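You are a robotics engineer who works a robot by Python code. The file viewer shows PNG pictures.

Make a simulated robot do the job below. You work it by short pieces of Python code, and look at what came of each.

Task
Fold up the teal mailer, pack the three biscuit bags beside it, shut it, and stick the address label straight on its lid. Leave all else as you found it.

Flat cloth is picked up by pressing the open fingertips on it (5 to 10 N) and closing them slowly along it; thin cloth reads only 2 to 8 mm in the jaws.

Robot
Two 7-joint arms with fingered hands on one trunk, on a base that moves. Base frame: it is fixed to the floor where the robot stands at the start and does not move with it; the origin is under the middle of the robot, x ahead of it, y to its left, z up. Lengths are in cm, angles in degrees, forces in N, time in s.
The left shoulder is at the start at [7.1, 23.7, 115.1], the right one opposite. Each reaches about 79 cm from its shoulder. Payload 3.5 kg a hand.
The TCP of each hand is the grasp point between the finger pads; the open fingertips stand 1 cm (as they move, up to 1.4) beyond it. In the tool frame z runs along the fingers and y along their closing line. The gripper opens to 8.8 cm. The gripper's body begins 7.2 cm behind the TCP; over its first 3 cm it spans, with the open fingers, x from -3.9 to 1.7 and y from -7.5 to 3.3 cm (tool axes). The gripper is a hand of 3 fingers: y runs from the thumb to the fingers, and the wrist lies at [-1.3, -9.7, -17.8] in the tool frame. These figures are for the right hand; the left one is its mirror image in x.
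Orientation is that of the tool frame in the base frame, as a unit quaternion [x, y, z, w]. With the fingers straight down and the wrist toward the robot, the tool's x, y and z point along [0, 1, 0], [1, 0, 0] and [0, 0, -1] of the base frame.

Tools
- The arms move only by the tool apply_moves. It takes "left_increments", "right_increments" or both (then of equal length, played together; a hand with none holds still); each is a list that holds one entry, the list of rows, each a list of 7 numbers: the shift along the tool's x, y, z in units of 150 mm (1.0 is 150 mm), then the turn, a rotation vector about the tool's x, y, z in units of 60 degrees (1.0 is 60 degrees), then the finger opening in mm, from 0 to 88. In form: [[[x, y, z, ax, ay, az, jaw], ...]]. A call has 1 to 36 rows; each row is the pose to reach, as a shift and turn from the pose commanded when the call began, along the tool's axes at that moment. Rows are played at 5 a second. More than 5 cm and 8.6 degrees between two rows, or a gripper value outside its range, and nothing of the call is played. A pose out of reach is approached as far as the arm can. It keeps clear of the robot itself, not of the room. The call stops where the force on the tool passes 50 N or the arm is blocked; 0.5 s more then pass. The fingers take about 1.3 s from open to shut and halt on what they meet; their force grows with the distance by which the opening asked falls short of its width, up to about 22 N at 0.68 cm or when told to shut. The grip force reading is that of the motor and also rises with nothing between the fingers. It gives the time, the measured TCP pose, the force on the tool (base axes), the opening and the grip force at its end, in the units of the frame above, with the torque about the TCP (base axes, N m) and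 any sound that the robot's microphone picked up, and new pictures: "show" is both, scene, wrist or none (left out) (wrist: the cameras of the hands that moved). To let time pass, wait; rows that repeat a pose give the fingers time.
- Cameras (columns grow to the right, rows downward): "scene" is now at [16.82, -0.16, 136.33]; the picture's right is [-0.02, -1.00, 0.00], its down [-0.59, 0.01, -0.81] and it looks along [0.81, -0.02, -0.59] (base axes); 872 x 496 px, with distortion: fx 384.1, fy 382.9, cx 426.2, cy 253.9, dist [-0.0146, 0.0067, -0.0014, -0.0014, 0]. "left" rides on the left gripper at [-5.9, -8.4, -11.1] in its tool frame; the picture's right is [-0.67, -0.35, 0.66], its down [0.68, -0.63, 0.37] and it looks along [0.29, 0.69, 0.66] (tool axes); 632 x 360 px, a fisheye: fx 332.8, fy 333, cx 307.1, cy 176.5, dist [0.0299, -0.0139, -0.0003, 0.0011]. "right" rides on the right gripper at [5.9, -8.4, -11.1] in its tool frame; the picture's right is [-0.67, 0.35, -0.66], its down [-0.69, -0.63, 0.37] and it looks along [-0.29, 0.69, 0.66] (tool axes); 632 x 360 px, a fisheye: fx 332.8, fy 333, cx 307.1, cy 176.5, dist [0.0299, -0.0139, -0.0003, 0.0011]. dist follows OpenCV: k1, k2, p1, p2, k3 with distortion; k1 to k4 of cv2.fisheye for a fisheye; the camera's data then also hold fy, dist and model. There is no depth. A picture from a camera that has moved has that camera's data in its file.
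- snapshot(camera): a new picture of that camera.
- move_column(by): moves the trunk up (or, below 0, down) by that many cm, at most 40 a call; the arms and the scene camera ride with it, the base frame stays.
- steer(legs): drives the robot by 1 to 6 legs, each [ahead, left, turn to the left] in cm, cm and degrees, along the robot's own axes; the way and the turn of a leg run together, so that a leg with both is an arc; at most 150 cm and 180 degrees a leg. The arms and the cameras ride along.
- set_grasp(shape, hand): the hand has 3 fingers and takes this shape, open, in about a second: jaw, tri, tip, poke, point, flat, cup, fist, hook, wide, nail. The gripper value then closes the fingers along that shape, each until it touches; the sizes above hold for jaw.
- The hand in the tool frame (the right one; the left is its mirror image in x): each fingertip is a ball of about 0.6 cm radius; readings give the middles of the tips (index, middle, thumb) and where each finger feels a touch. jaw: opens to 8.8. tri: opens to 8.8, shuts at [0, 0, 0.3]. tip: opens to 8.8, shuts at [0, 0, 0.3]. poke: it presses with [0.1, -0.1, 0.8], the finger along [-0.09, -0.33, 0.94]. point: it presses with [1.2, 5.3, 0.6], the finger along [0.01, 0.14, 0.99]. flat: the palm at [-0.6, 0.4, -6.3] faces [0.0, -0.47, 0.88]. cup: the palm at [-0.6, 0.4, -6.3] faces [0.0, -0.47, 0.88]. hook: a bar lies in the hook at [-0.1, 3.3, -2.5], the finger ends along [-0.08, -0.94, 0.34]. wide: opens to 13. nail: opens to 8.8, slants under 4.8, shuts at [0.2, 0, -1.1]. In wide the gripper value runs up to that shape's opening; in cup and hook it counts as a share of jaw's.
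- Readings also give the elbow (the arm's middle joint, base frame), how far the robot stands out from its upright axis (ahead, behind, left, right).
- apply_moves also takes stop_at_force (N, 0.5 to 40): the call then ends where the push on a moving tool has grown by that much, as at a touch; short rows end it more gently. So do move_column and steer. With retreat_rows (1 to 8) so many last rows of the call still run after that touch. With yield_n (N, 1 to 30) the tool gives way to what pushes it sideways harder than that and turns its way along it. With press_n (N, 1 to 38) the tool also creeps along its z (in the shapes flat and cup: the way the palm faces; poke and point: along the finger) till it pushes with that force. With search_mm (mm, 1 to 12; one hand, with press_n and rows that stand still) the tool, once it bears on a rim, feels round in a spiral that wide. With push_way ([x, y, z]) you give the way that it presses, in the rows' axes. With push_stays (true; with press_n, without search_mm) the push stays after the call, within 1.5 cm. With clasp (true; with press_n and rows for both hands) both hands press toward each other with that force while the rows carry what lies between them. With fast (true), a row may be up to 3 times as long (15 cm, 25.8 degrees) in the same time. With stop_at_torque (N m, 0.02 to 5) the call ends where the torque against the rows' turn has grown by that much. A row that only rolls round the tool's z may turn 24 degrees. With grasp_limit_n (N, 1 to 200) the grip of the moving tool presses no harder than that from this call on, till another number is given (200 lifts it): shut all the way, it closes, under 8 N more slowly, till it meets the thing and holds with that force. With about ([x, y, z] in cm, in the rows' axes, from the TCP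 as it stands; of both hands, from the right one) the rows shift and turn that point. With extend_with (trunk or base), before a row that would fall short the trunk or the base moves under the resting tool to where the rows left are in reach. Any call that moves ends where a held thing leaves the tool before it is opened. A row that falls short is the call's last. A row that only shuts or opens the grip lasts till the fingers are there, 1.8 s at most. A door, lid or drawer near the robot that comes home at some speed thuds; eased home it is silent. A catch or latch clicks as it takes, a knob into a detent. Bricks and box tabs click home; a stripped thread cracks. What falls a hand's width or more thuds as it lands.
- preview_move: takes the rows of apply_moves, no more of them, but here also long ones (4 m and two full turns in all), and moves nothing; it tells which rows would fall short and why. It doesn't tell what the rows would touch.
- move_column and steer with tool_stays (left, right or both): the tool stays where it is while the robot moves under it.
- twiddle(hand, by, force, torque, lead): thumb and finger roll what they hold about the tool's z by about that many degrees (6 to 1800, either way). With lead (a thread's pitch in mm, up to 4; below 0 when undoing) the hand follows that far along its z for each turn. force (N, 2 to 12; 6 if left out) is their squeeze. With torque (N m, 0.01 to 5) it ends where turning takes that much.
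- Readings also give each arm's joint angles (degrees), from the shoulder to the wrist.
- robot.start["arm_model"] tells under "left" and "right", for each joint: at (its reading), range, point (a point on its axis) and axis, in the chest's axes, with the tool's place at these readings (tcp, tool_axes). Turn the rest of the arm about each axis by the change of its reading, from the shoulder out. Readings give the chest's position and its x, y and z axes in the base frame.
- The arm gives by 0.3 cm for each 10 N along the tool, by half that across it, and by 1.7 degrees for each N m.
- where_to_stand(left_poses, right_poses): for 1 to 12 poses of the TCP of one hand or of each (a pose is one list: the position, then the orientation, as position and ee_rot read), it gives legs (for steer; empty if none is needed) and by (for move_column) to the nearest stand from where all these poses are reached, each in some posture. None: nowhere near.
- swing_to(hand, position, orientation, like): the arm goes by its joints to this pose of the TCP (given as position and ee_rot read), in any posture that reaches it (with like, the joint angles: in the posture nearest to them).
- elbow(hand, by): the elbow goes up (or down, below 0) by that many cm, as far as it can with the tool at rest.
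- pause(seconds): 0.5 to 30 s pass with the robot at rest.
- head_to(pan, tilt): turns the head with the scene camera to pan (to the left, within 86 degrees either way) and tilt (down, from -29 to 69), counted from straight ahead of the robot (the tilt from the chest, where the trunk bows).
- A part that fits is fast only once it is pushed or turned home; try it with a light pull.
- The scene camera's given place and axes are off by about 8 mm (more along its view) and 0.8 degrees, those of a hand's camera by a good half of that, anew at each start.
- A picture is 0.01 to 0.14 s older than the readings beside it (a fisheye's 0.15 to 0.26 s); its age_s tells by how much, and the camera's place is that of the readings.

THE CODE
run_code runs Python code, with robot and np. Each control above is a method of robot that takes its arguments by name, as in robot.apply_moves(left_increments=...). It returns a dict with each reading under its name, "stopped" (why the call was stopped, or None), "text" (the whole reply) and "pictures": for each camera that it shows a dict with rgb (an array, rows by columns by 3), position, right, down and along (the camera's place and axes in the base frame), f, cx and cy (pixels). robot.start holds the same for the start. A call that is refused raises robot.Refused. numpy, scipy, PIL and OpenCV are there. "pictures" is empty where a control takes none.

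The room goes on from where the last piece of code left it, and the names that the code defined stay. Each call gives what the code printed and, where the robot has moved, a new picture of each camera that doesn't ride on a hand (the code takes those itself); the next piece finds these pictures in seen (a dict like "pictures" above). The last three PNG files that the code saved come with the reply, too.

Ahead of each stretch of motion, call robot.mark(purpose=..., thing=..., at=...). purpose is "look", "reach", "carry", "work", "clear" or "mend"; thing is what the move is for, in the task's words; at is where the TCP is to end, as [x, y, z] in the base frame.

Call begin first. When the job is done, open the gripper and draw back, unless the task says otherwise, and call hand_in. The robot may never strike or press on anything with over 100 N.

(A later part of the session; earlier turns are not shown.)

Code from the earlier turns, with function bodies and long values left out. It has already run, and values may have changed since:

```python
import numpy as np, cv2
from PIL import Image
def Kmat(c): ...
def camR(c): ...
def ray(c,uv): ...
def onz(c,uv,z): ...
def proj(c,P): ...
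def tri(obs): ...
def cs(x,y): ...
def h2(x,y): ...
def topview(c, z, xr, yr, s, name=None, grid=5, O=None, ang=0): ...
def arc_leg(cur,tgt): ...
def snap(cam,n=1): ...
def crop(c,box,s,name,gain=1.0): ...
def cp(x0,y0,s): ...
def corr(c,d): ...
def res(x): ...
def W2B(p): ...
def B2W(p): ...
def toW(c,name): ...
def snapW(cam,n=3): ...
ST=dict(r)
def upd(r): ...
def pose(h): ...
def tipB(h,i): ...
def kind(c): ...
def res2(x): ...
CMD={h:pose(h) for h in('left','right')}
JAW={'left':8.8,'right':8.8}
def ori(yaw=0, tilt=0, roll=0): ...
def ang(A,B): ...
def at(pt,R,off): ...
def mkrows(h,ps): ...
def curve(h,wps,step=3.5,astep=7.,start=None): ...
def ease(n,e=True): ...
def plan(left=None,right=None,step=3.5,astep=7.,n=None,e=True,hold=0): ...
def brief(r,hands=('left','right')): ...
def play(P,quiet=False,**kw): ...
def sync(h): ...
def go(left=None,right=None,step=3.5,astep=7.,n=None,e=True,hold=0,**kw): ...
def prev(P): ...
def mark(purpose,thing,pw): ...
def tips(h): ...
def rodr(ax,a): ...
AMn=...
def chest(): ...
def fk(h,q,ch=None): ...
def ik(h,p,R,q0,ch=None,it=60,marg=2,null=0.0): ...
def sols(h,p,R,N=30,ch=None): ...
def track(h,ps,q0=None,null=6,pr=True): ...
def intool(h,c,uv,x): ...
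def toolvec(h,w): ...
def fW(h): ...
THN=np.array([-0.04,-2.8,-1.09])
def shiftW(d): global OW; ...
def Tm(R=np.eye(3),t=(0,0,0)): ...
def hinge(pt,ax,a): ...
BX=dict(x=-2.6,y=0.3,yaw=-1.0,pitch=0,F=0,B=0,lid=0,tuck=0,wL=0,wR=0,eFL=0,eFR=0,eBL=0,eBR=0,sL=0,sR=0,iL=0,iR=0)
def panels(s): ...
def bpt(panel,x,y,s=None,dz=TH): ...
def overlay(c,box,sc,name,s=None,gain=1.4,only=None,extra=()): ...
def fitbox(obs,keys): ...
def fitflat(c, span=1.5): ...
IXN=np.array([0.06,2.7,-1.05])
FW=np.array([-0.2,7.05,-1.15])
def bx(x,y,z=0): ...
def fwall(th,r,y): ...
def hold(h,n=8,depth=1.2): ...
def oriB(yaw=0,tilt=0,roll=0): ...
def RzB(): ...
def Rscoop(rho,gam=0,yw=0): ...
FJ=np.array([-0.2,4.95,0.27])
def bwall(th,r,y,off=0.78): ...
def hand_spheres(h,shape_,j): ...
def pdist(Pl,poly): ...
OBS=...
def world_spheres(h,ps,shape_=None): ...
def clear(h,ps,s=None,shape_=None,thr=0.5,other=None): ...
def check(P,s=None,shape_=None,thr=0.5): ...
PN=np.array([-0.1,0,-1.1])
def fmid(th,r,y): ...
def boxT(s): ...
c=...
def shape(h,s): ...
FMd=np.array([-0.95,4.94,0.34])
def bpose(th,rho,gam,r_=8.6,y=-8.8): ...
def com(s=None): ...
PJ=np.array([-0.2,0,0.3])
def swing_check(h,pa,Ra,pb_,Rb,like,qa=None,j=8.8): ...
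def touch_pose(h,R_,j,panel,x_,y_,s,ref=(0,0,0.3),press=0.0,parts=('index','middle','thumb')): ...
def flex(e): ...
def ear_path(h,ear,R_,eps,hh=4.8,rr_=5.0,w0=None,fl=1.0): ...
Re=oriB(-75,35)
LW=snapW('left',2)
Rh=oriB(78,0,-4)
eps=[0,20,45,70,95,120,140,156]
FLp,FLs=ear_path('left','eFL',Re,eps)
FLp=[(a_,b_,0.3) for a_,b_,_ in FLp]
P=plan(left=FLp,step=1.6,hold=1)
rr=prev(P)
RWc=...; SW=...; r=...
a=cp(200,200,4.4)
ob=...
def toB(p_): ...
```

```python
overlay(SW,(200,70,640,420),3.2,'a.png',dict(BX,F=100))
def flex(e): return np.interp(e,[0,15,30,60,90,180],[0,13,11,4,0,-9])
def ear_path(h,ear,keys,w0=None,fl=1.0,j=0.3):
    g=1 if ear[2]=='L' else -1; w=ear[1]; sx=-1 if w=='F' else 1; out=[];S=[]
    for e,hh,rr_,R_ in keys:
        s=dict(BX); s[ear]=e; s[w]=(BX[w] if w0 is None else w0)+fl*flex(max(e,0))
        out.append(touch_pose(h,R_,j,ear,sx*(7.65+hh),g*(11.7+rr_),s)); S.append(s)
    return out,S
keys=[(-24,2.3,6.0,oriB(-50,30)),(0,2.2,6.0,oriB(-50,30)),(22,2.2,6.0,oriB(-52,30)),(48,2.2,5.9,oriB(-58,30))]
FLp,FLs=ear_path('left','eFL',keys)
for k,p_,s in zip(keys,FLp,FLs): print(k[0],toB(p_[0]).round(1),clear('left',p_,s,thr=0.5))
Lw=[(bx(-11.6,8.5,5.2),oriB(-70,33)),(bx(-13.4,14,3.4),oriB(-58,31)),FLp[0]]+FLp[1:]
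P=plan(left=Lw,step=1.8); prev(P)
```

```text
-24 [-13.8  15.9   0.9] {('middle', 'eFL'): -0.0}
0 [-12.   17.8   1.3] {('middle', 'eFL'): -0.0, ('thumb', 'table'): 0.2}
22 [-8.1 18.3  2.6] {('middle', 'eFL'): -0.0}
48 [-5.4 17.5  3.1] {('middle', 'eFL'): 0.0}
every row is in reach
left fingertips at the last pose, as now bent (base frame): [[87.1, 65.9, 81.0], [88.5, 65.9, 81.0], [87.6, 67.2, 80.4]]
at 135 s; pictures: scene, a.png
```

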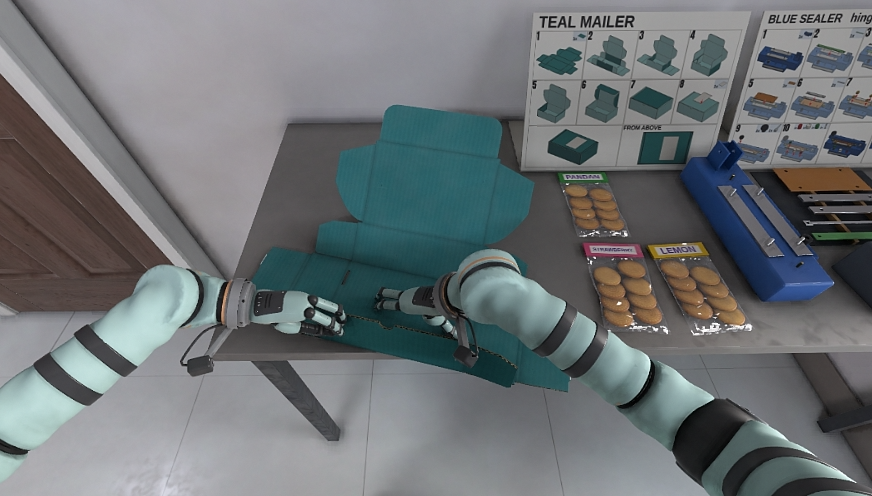

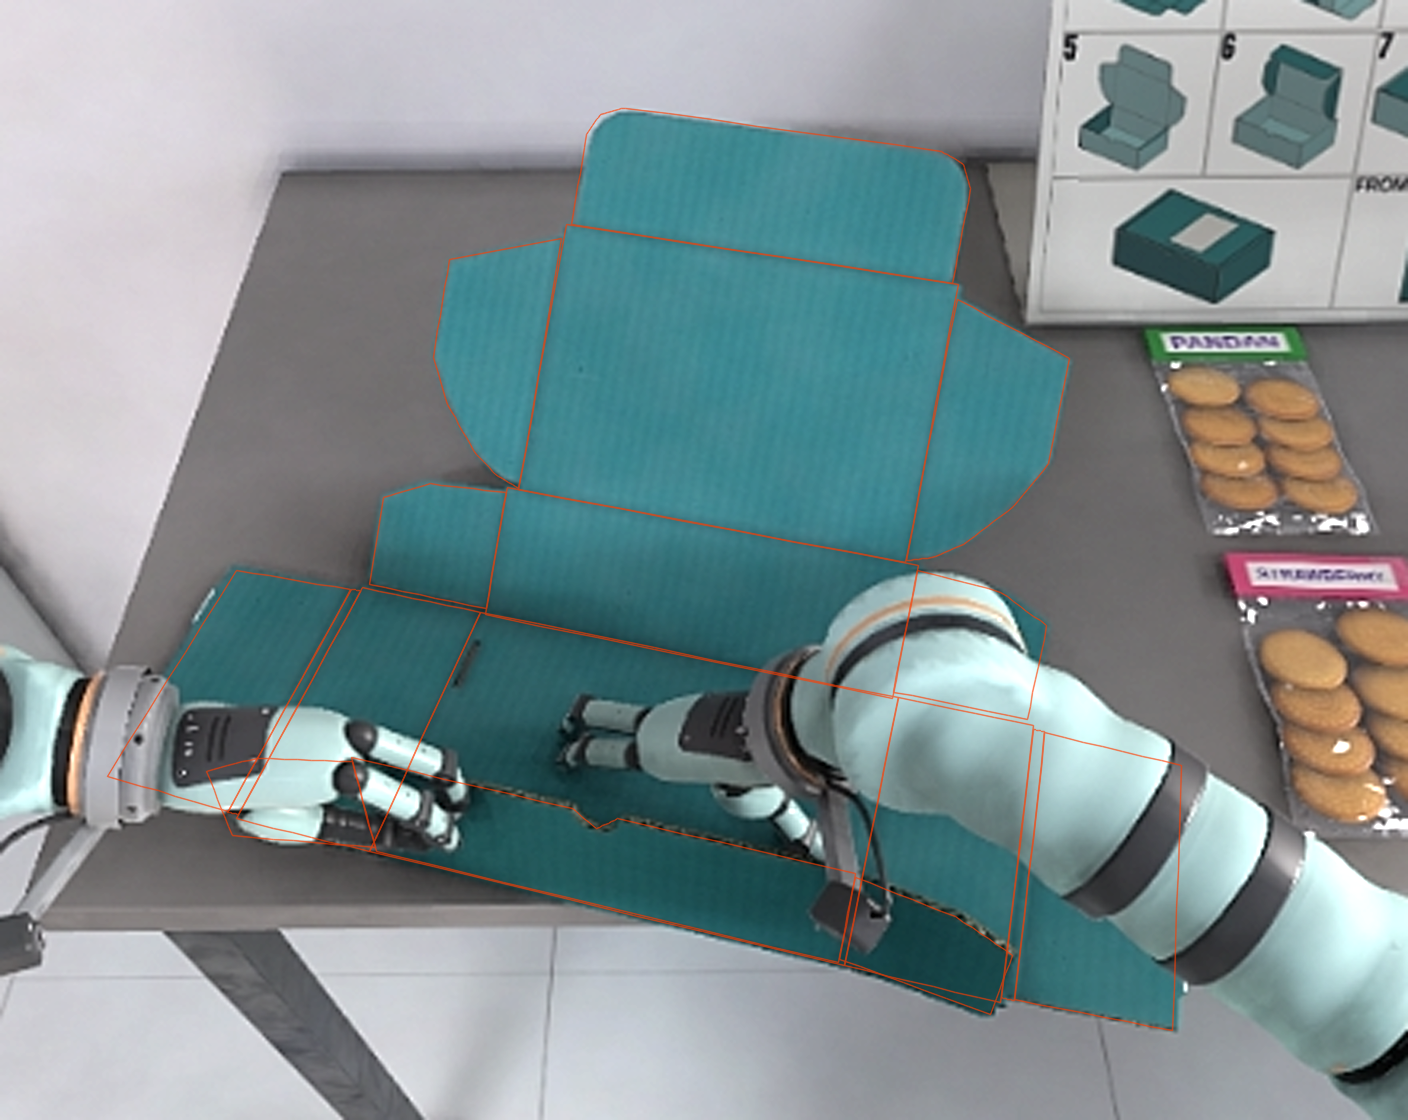

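```python
import inspect
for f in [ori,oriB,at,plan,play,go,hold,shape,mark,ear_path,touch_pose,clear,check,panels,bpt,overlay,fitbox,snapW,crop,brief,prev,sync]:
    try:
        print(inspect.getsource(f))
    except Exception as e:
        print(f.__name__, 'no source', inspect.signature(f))
print(BX)
print(THN,IXN,PN,FW,FJ,FMd,PJ)
for w in Lw: print(np.round(toB(w[0]),1), w[2])
c=snapW('scene')
overlay(c,(200,60,720,496),2,'ov')
```

```text
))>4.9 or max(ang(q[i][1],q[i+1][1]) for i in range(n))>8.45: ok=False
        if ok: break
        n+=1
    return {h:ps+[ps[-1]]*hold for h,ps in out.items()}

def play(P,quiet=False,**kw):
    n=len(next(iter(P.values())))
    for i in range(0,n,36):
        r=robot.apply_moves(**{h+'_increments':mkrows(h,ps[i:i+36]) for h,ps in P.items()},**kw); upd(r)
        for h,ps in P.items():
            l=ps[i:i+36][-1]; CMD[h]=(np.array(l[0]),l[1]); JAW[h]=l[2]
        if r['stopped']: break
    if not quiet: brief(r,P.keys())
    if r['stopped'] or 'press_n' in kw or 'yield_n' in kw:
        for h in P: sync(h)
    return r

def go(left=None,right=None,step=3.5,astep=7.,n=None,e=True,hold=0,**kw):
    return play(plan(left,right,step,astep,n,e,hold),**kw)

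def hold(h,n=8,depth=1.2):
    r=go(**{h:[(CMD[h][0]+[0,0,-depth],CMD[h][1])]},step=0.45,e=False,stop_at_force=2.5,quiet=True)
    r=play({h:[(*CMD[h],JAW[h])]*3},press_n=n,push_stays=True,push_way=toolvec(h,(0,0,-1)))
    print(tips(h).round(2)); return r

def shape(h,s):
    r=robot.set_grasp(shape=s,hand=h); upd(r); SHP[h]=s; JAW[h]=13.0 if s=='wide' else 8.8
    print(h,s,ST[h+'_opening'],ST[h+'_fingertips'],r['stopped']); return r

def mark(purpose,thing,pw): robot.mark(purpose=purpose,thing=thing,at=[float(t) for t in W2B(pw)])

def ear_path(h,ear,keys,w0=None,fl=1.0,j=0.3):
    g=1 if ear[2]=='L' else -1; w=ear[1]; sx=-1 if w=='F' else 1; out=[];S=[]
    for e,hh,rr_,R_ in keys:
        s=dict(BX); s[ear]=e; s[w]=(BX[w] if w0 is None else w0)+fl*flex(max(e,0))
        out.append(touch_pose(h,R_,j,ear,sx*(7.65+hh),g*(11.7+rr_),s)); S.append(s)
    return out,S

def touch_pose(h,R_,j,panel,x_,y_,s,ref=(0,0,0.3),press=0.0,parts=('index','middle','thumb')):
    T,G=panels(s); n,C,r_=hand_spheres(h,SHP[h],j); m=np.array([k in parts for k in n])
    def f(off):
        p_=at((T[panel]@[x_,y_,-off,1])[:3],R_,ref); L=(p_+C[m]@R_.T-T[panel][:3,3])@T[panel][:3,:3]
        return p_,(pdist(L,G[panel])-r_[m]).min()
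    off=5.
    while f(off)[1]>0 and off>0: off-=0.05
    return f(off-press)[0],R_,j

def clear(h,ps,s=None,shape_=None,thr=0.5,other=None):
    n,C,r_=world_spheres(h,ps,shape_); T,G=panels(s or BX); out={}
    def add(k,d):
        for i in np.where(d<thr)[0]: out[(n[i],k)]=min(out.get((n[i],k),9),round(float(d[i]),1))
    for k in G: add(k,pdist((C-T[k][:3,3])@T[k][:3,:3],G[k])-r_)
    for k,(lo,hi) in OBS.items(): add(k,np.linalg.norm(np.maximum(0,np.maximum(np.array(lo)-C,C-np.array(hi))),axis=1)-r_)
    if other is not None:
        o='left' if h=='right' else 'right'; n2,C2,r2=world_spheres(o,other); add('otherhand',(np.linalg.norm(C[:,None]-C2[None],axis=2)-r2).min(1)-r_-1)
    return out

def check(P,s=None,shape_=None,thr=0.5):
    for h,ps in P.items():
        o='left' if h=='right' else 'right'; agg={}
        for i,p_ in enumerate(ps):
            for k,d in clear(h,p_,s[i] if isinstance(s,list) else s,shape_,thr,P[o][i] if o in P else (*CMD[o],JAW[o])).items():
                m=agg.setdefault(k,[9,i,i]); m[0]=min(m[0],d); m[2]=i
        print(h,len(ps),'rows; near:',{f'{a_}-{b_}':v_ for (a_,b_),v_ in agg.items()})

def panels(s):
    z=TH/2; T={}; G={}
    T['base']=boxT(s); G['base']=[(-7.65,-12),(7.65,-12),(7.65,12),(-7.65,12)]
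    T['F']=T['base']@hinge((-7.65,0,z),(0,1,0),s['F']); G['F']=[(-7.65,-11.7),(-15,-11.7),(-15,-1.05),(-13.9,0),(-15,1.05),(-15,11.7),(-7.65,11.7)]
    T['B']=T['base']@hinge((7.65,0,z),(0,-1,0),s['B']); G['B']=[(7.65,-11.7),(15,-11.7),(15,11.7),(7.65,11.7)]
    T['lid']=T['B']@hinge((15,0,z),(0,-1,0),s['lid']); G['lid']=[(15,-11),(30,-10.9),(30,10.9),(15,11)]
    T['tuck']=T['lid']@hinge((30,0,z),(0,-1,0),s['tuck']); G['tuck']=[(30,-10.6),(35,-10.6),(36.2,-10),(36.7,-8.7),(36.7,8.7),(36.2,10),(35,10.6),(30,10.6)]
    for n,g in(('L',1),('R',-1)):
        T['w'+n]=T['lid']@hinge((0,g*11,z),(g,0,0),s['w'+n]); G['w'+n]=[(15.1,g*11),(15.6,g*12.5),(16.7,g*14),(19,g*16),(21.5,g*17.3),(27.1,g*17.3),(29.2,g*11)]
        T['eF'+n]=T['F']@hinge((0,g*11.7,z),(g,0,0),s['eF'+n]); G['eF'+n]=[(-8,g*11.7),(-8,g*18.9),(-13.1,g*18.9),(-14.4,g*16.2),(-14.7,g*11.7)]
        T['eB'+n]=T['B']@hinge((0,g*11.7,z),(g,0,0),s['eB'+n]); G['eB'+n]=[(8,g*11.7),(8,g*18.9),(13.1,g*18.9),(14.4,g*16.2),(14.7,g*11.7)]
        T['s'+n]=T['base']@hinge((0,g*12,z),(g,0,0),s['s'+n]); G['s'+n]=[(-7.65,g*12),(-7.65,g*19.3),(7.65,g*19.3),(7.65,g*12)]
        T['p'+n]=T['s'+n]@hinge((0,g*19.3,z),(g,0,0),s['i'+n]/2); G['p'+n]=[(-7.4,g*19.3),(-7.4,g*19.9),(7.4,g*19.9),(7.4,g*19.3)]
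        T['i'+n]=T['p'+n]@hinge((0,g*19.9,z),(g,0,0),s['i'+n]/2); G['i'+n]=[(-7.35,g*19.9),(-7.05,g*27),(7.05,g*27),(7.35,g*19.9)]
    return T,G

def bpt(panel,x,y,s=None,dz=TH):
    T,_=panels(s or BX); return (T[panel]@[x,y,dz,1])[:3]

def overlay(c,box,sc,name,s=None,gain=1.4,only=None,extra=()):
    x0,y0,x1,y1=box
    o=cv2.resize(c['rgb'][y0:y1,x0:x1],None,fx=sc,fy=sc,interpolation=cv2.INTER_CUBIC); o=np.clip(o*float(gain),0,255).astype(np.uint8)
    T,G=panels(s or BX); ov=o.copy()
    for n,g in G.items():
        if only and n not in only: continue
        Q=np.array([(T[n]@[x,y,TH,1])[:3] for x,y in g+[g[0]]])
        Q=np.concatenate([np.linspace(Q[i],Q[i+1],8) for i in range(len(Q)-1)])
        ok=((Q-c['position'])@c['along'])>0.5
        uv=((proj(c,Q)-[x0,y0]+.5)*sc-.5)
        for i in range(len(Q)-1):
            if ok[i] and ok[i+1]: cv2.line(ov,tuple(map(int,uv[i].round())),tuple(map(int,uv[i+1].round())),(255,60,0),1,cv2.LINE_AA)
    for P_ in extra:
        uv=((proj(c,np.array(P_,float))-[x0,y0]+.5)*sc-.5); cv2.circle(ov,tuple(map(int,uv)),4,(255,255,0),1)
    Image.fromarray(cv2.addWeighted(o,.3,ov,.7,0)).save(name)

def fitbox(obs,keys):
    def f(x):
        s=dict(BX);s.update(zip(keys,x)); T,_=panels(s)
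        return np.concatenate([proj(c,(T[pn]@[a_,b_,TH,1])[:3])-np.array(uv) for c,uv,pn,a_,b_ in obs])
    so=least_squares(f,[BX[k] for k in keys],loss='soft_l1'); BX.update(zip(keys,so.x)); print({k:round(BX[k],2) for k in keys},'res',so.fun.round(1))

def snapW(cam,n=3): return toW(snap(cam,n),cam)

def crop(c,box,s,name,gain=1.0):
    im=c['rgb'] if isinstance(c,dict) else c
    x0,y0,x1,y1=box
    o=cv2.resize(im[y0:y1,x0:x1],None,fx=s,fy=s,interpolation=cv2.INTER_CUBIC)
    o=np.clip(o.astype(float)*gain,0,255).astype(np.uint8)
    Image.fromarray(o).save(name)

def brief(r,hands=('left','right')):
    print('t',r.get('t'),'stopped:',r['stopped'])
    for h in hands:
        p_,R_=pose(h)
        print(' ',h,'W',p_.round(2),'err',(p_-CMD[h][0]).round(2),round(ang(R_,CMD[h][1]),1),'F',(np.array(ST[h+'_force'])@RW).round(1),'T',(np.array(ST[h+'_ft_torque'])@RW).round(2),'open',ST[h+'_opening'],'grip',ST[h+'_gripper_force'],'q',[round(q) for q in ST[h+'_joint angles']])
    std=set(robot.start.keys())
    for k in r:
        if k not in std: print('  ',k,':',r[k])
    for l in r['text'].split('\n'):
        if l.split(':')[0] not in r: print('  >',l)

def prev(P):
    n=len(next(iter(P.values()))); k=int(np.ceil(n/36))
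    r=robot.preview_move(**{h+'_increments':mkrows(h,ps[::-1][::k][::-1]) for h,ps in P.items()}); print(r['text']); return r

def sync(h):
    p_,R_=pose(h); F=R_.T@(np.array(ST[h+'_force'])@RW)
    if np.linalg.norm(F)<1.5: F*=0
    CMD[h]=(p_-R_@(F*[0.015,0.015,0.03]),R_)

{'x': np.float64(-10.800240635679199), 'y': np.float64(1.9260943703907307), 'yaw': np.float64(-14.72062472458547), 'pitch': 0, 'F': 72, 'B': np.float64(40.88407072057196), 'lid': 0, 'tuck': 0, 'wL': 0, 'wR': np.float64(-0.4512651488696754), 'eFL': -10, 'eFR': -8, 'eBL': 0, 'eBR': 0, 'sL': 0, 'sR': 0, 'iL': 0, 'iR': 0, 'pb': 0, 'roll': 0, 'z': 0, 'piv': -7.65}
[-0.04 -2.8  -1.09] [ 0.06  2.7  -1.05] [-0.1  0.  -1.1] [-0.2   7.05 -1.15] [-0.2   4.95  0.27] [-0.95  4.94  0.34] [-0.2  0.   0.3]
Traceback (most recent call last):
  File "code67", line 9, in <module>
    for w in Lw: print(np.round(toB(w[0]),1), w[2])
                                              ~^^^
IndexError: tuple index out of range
at 135 s; pictures: none, as the robot has not moved
```

```python
for w in Lw: print(np.round(toB(w[0]),1), (RzB().T@w[1][:,2]).round(2), w[2:] )
print(len(P['left']))
c=snapW('scene')
overlay(c,(200,60,720,496),2,'ov.png')
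Image.fromarray(c['rgb']).save('sc.png')
```

```text
[-11.6   8.5   5.2] [ 0.19 -0.51 -0.84] ()
[-13.4  14.    3.4] [ 0.27 -0.44 -0.86] ()
[-13.8  15.9   0.9] [ 0.32 -0.38 -0.87] (0.3,)
[-12.   17.8   1.3] [ 0.32 -0.38 -0.87] (0.3,)
[-8.1 18.3  2.6] [ 0.31 -0.39 -0.87] (0.3,)
[-5.4 17.5  3.1] [ 0.26 -0.42 -0.87] (0.3,)
14
at 135 s; pictures: ov.png, sc.png
```

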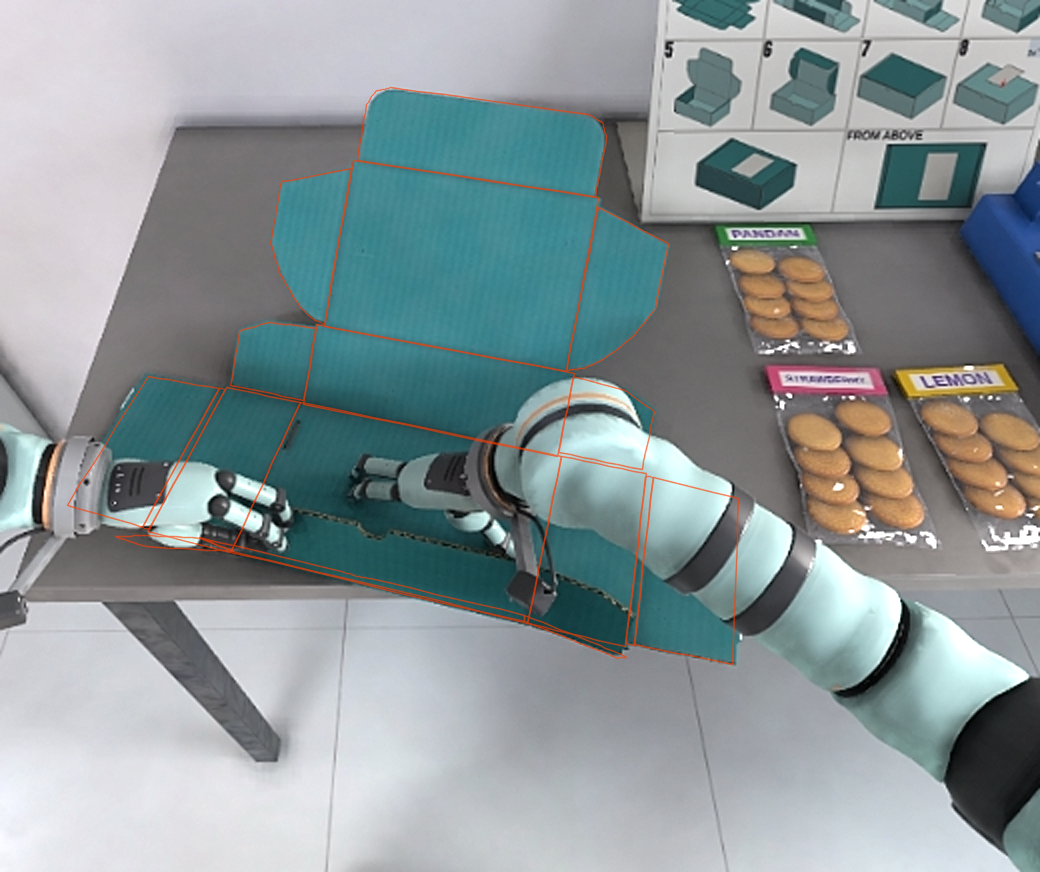

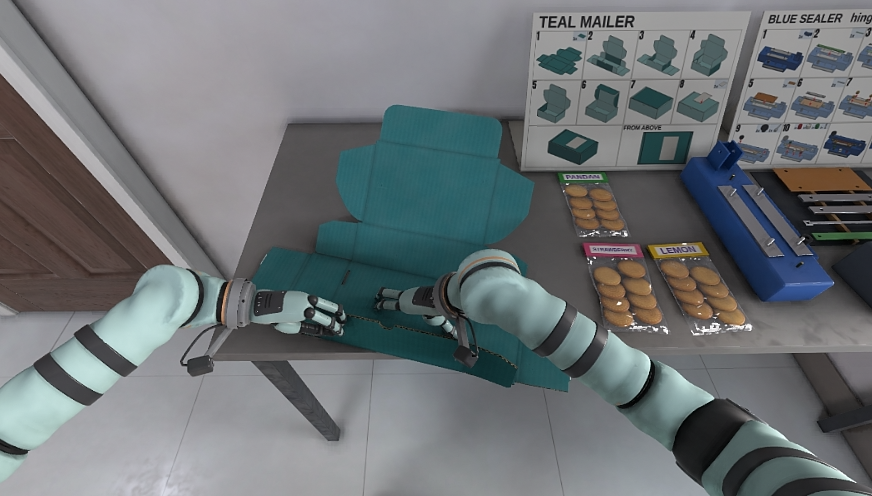

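```python
mark('work','teal mailer: hold the floor down',CMD['right'][0])
r=play({'right':[(*CMD['right'],JAW['right'])]*2},press_n=22,push_stays=True,push_way=toolvec('right',(0,0,-1)))
mark('work','teal mailer: front left ear',Lw[-1][0])
P=plan(left=Lw,step=1.8)
r=play(P)
print(tips('left').round(1), [toB(t).round(1) for t in tips('left')])
brief(r,['right'])
c=snapW('scene'); s=dict(BX); s['eFL']=48; s['F']=85
overlay(c,(200,160,560,420),3,'ov.png',s)
cl=snapW('left'); Image.fromarray(cl['rgb']).resize((1264,720)).save('l.png')
```

```text
t 136.1 stopped: None
  right W [-12.87  -0.99  -0.4 ] err [0.15 0.11 0.45] 0.5 F [ 1.4 -2.1 22.9] T [ 0.34 -0.22 -0.1 ] open 12.96 grip 0.2 q [38, 22, -44, 100, 61, -77, 10]
   left_mean force : [-0.48, 0.79, 0.51]
   left_touch : [None, [1.46, 2.03, -0.26], None]
   right_mean force : [1.16, -2.7, 19.23]
   right_still pressing with : 22
   right_touch : [[0.53, 7.0, -0.73], [-0.52, 7.47, -0.64], [-0.04, -7.14, -0.89]]
   right joints allow a turn about the tool's z of : [70.0, -190.0]
   stops so far : 1, the hardest at 51 N
t 140.1 stopped: None
  left W [-11.7   20.1    3.06] err [-0.14 -0.12 -0.03] 0.3 F [-0.8 -0.3  0.2] T [-0.01  0.02  0.  ] open 0.17 grip 0.0 q [19, 54, -23, 92, 137, -61, -64]
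   left_touch : [None, [1.2, 3.45, -1.72], None]
   right_still pressing with : 22
   right_touch : [None, [-0.55, 7.53, -0.59], [0.1, -7.07, -0.99]]
   left joints allow a turn about the tool's z of : [190.0, -40.0]
   stops so far : 1, the hardest at 51 N
[[-12.   19.2   3.2]
 [-10.5  19.6   3.2]
 [-11.9  20.6   2.3]] [array([-5.5, 16.5,  3.2]), array([-4.2, 17.1,  3.2]), array([-5.8, 17.8,  2.3])]
t 140.1 stopped: None
  right W [-12.81  -0.96  -0.41] err [0.05 0.   0.67] 0.0 F [ 0.9 -2.6 22.2] T [ 0.49 -0.26 -0.13] open 13.0 grip 0.1 q [38, 22, -44, 100, 61, -77, 10]
   left_touch : [None, [1.2, 3.45, -1.72], None]
   right_still pressing with : 22
   right_touch : [None, [-0.55, 7.53, -0.59], [0.1, -7.07, -0.99]]
   left joints allow a turn about the tool's z of : [190.0, -40.0]
   stops so far : 1, the hardest at 51 N
at 140 s; pictures: scene, ov.png, l.png
```

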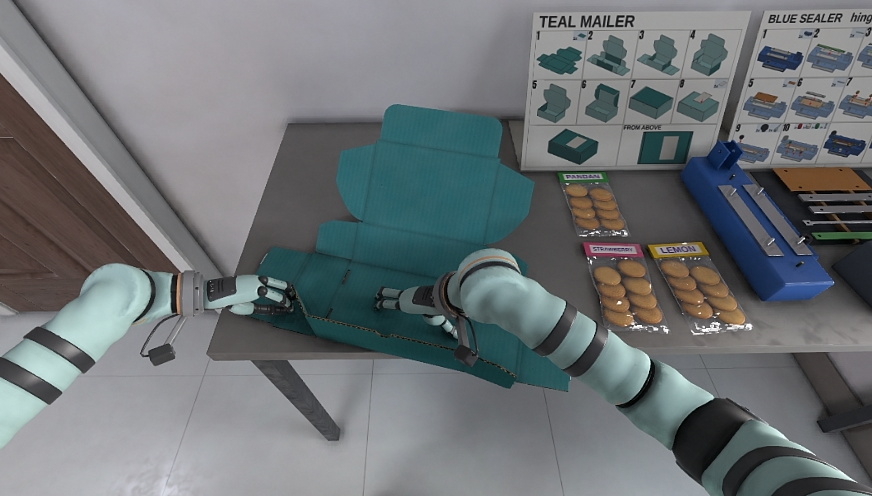

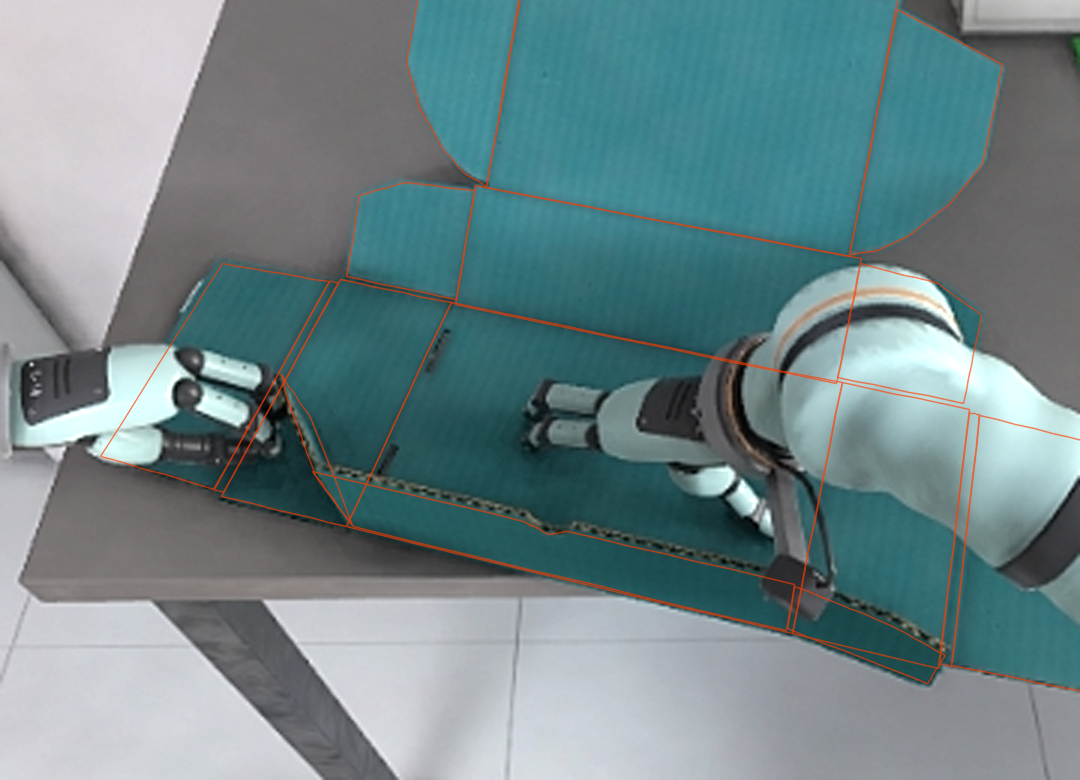

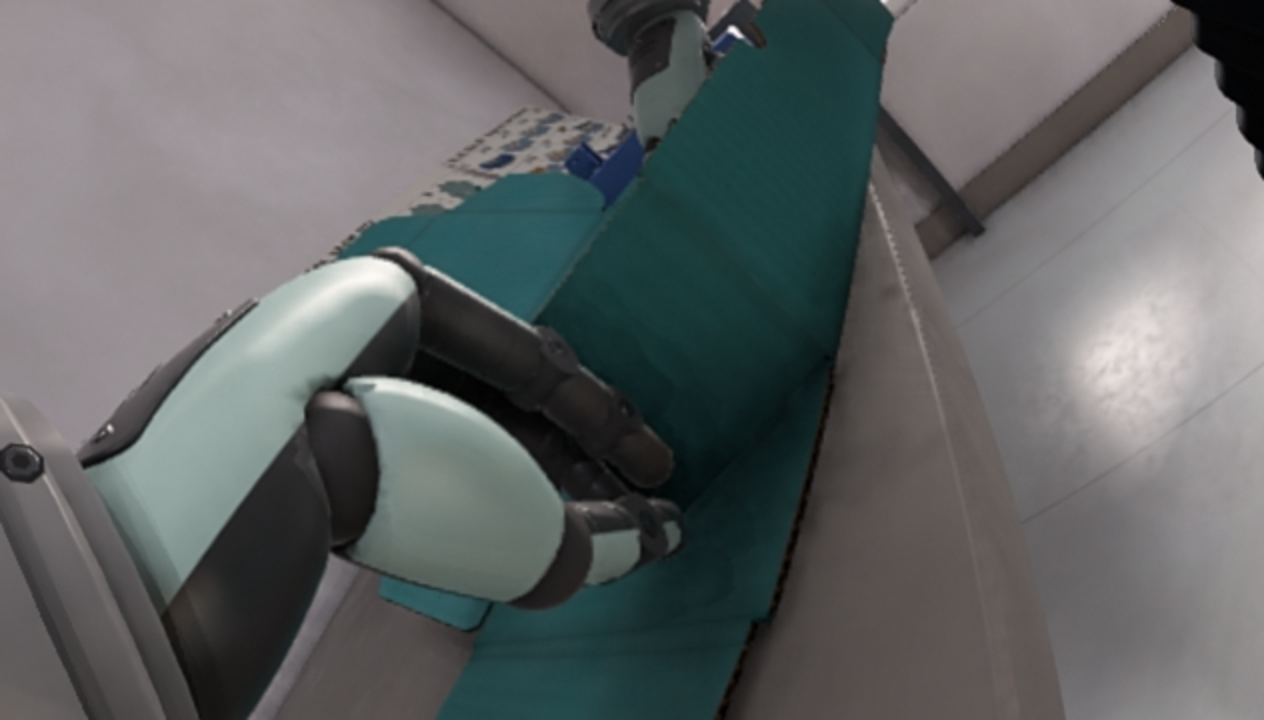

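```python
try:
    for k in keys: print(k[:3], (RzB().T@k[3][:,1]).round(2),(RzB().T@k[3][:,2]).round(2))
except Exception as e: print(e)
for p_,s_ in zip(FLp,FLs): print(toB(p_[0]).round(1), (RzB().T@p_[1][:,1]).round(2),(RzB().T@p_[1][:,2]).round(2), round(s_['eFL']), round(s_['F']), clear('left',p_,s_,thr=0.3,other=(*CMD['right'],13.)))
print(OBS)
```

```text
(-24, 2.3, 6.0) [ 0.56 -0.66  0.5 ] [ 0.32 -0.38 -0.87]
(0, 2.2, 6.0) [ 0.56 -0.66  0.5 ] [ 0.32 -0.38 -0.87]
(22, 2.2, 6.0) [ 0.53 -0.68  0.5 ] [ 0.31 -0.39 -0.87]
(48, 2.2, 5.9) [ 0.46 -0.73  0.5 ] [ 0.26 -0.42 -0.87]
[-13.8  15.9   0.9] [ 0.56 -0.66  0.5 ] [ 0.32 -0.38 -0.87] -24 72 {('middle', 'eFL'): -0.0}
[-12.   17.8   1.3] [ 0.56 -0.66  0.5 ] [ 0.32 -0.38 -0.87] 0 72 {('middle', 'eFL'): -0.0, ('thumb', 'table'): 0.2}
[-8.1 18.3  2.6] [ 0.53 -0.68  0.5 ] [ 0.31 -0.39 -0.87] 22 84 {('middle', 'eFL'): -0.0}
[-5.4 17.5  3.1] [ 0.46 -0.73  0.5 ] [ 0.26 -0.42 -0.87] 48 79 {('middle', 'eFL'): 0.0}
{'straw': ((-16, -41.3, 0), (3, -30.5, 2.5)), 'pandan': ((4, -41, 0), (23, -30.5, 2.5)), 'lemon': ((-16, -54, 0), (3, -42.8, 2.5)), 'table': ((-18.2, -150, -3), (43, 31.7, 0)), 'card': ((23.5, -65, 0), (40, -23, 30)), 'sealer': ((-10.5, -76, 0), (24, -56.5, 10))}
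at 140 s; pictures: none, as the robot has not moved
```

```python
keys=[(75,2.4,5.8,oriB(-70,28)),(100,2.6,5.8,oriB(-82,24)),(125,2.8,5.8,oriB(-92,20,0)),(145,3.0,5.8,oriB(-98,17,0)),(162,3.0,5.8,oriB(-102,15,0))]
FLp,FLs=ear_path('left','eFL',keys)
for p_,s_ in zip(FLp,FLs): print(toB(p_[0]).round(1), round(s_['eFL']), round(s_['F']), clear('left',p_,s_,thr=1.0,other=(*CMD['right'],13.)))
P=plan(left=FLp,step=1.2)
prev(P); track('left',P['left']); print(len(P['left']))
```

```text
[-3.4 15.1  4.1] 75 74 {('index', 'eFL'): 0.3, ('middle', 'eFL'): -0.0}
[-2.9 12.2  4.8] 100 71 {('index', 'eFL'): -0.0, ('middle', 'eFL'): 0.1}
[-3.5  9.6  5.1] 125 68 {('index', 'eFL'): -0.0, ('middle', 'eFL'): 0.6}
[-4.7  7.9  5. ] 145 66 {('index', 'eFL'): -0.0, ('middle', 'eFL'): 0.9}
[-6.1  6.7  4.4] 162 65 {('index', 'eFL'): -0.0, ('thumb', 'eFL'): 0.9}
every row is in reach
left fingertips at the last pose, as now bent (base frame): [[80.1, 57.9, 82.2], [81.0, 56.8, 82.2], [81.4, 58.6, 81.8]]
left maxerr 0.0 qend [ 44.  42. -39.  87. 136. -99. -51.] min [ 22.  42. -39.  80. 136. -99. -63.] max [ 45.  53. -23.  90. 140. -64. -51.] elbow [-32.  38.  20.]
12
at 140 s; pictures: scene
```

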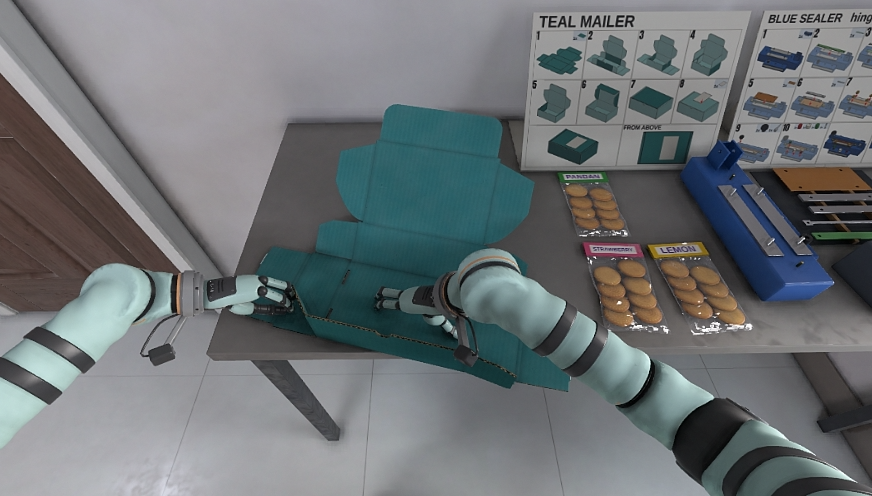

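```python
print(AMn['left']['rg'].tolist(), AMn['right']['rg'].tolist())
mark('work','teal mailer: front left ear',FLp[-1][0])
r=play(P,stop_at_force=6)
print([toB(t).round(1) for t in tips('left')])
c=snapW('scene'); s=dict(BX); s['eFL']=162; s['F']=65
overlay(c,(200,160,560,420),3,'ov.png',s)
cl=snapW('left'); Image.fromarray(cl['rgb']).resize((1264,720)).save('l.png')
```

```text
[[-66.0, 170.0], [-23.0, 147.0], [-147.0, 147.0], [2.0, 144.0], [-164.0, 164.0], [-164.0, 164.0], [-172.0, 172.0]] [[-66.0, 170.0], [-23.0, 147.0], [-147.0, 147.0], [2.0, 144.0], [-164.0, 164.0], [-164.0, 164.0], [-172.0, 172.0]]
t 145.9 stopped: None
  left W [-15.14   9.71   4.4 ] err [-0.09 -0.23 -0.03] 0.2 F [0.7 0.1 0.8] T [-0.01 -0.03 -0.03] open 0.2 grip 0.0 q [48, 46, -46, 88, 138, -91, -55]
   left_touch : [[-0.83, 0.79, 1.0], None, None]
   right_still pressing with : 22
   right_touch : [None, [-0.59, 7.52, -0.6], [0.06, -7.11, -0.98]]
   left joints allow a turn about the tool's z of : [190.0, -160.0]
   stops so far : 1, the hardest at 51 N
[array([-6.8,  5.8,  4.3]), array([-5.5,  5.4,  4.3]), array([-6.1,  7.1,  3.8])]
at 146 s; pictures: scene, ov.png, l.png
```

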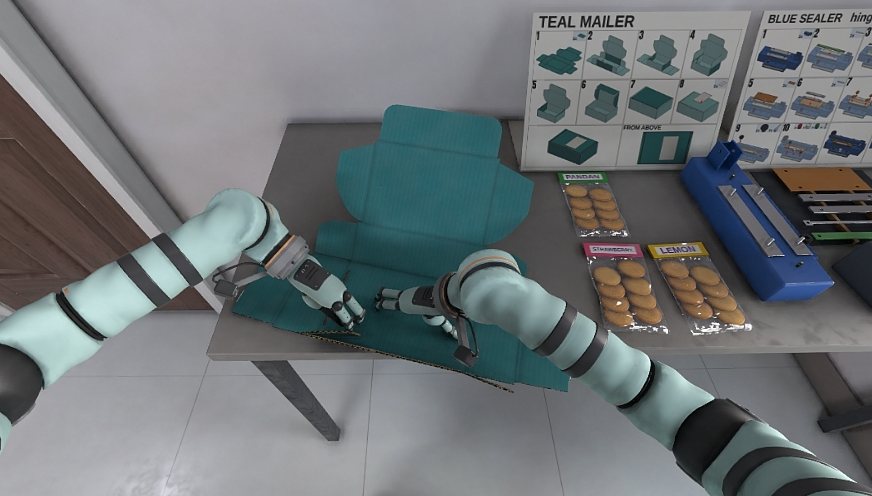

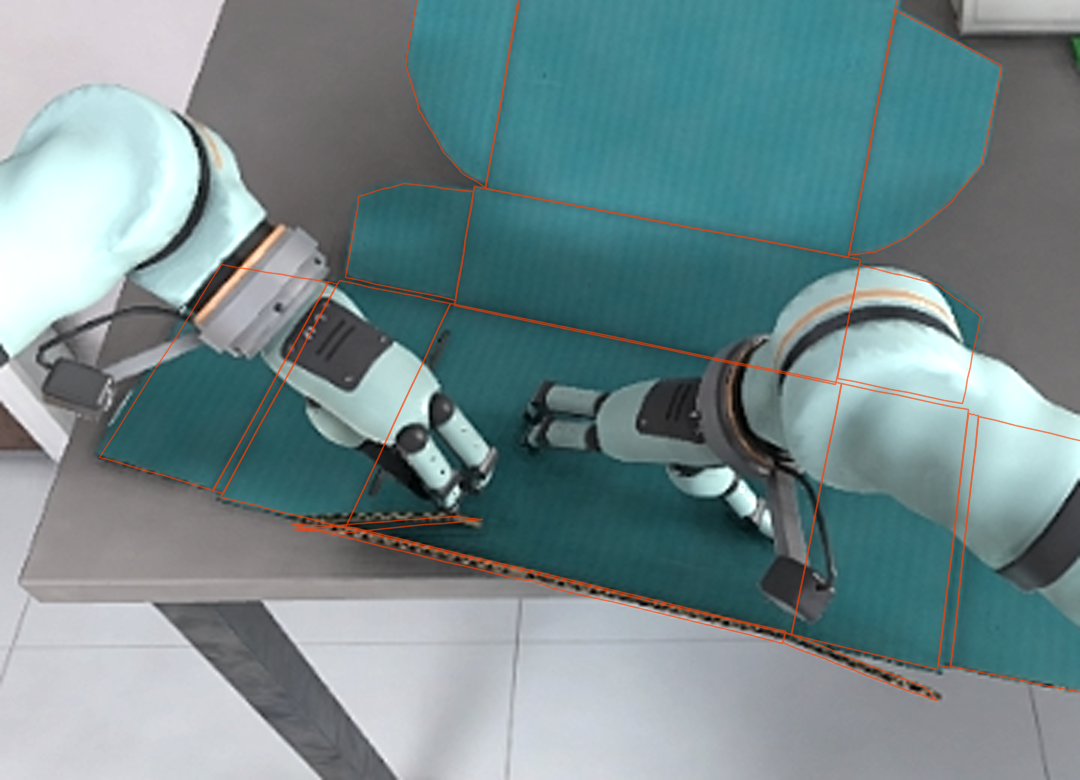

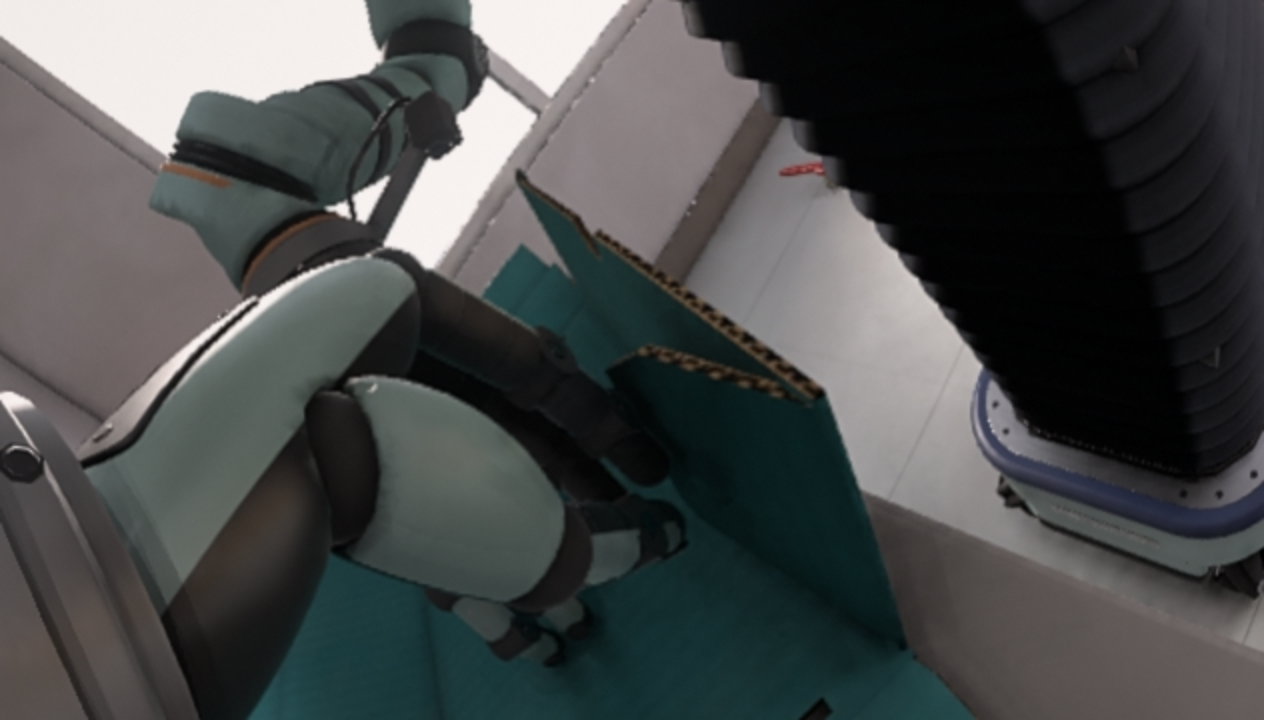

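```python
q0=np.array(ST['left_joint angles'],float)
s=dict(BX); s['eFL']=80
res=[]
for hh,rr in [(4.0,6.4),(5.0,6.2)]:
  for yaw in (-30,-45,-60,-75,-90,-105):
    for tilt in (15,30,45,55):
      for roll in (-30,-15,0,15,30):
        R_=oriB(yaw,tilt,roll)
        # pose with the lowest tip just behind the ear's outer face
        T,G=panels(s); n,C,r_=hand_spheres('left','wide',0.3)
        p_=at((T['eBL']@[7.65+hh,11.7+rr,-1.0,1])[:3],R_,(0,0,0.3))
        cl=clear('left',(p_,R_,0.3),s,thr=0.0)
        q,e=ik('left',p_,R_,q0,it=60,null=0.6)
        res.append((hh,yaw,tilt,roll,round(e,1),min(cl.values()) if cl else 0,cl,q.round(0)))
for r_ in res:
    if r_[4]<0.5 and r_[5]>=-0.35: print(r_)
```

```text
at 146 s; pictures: none, as the robot has not moved
```

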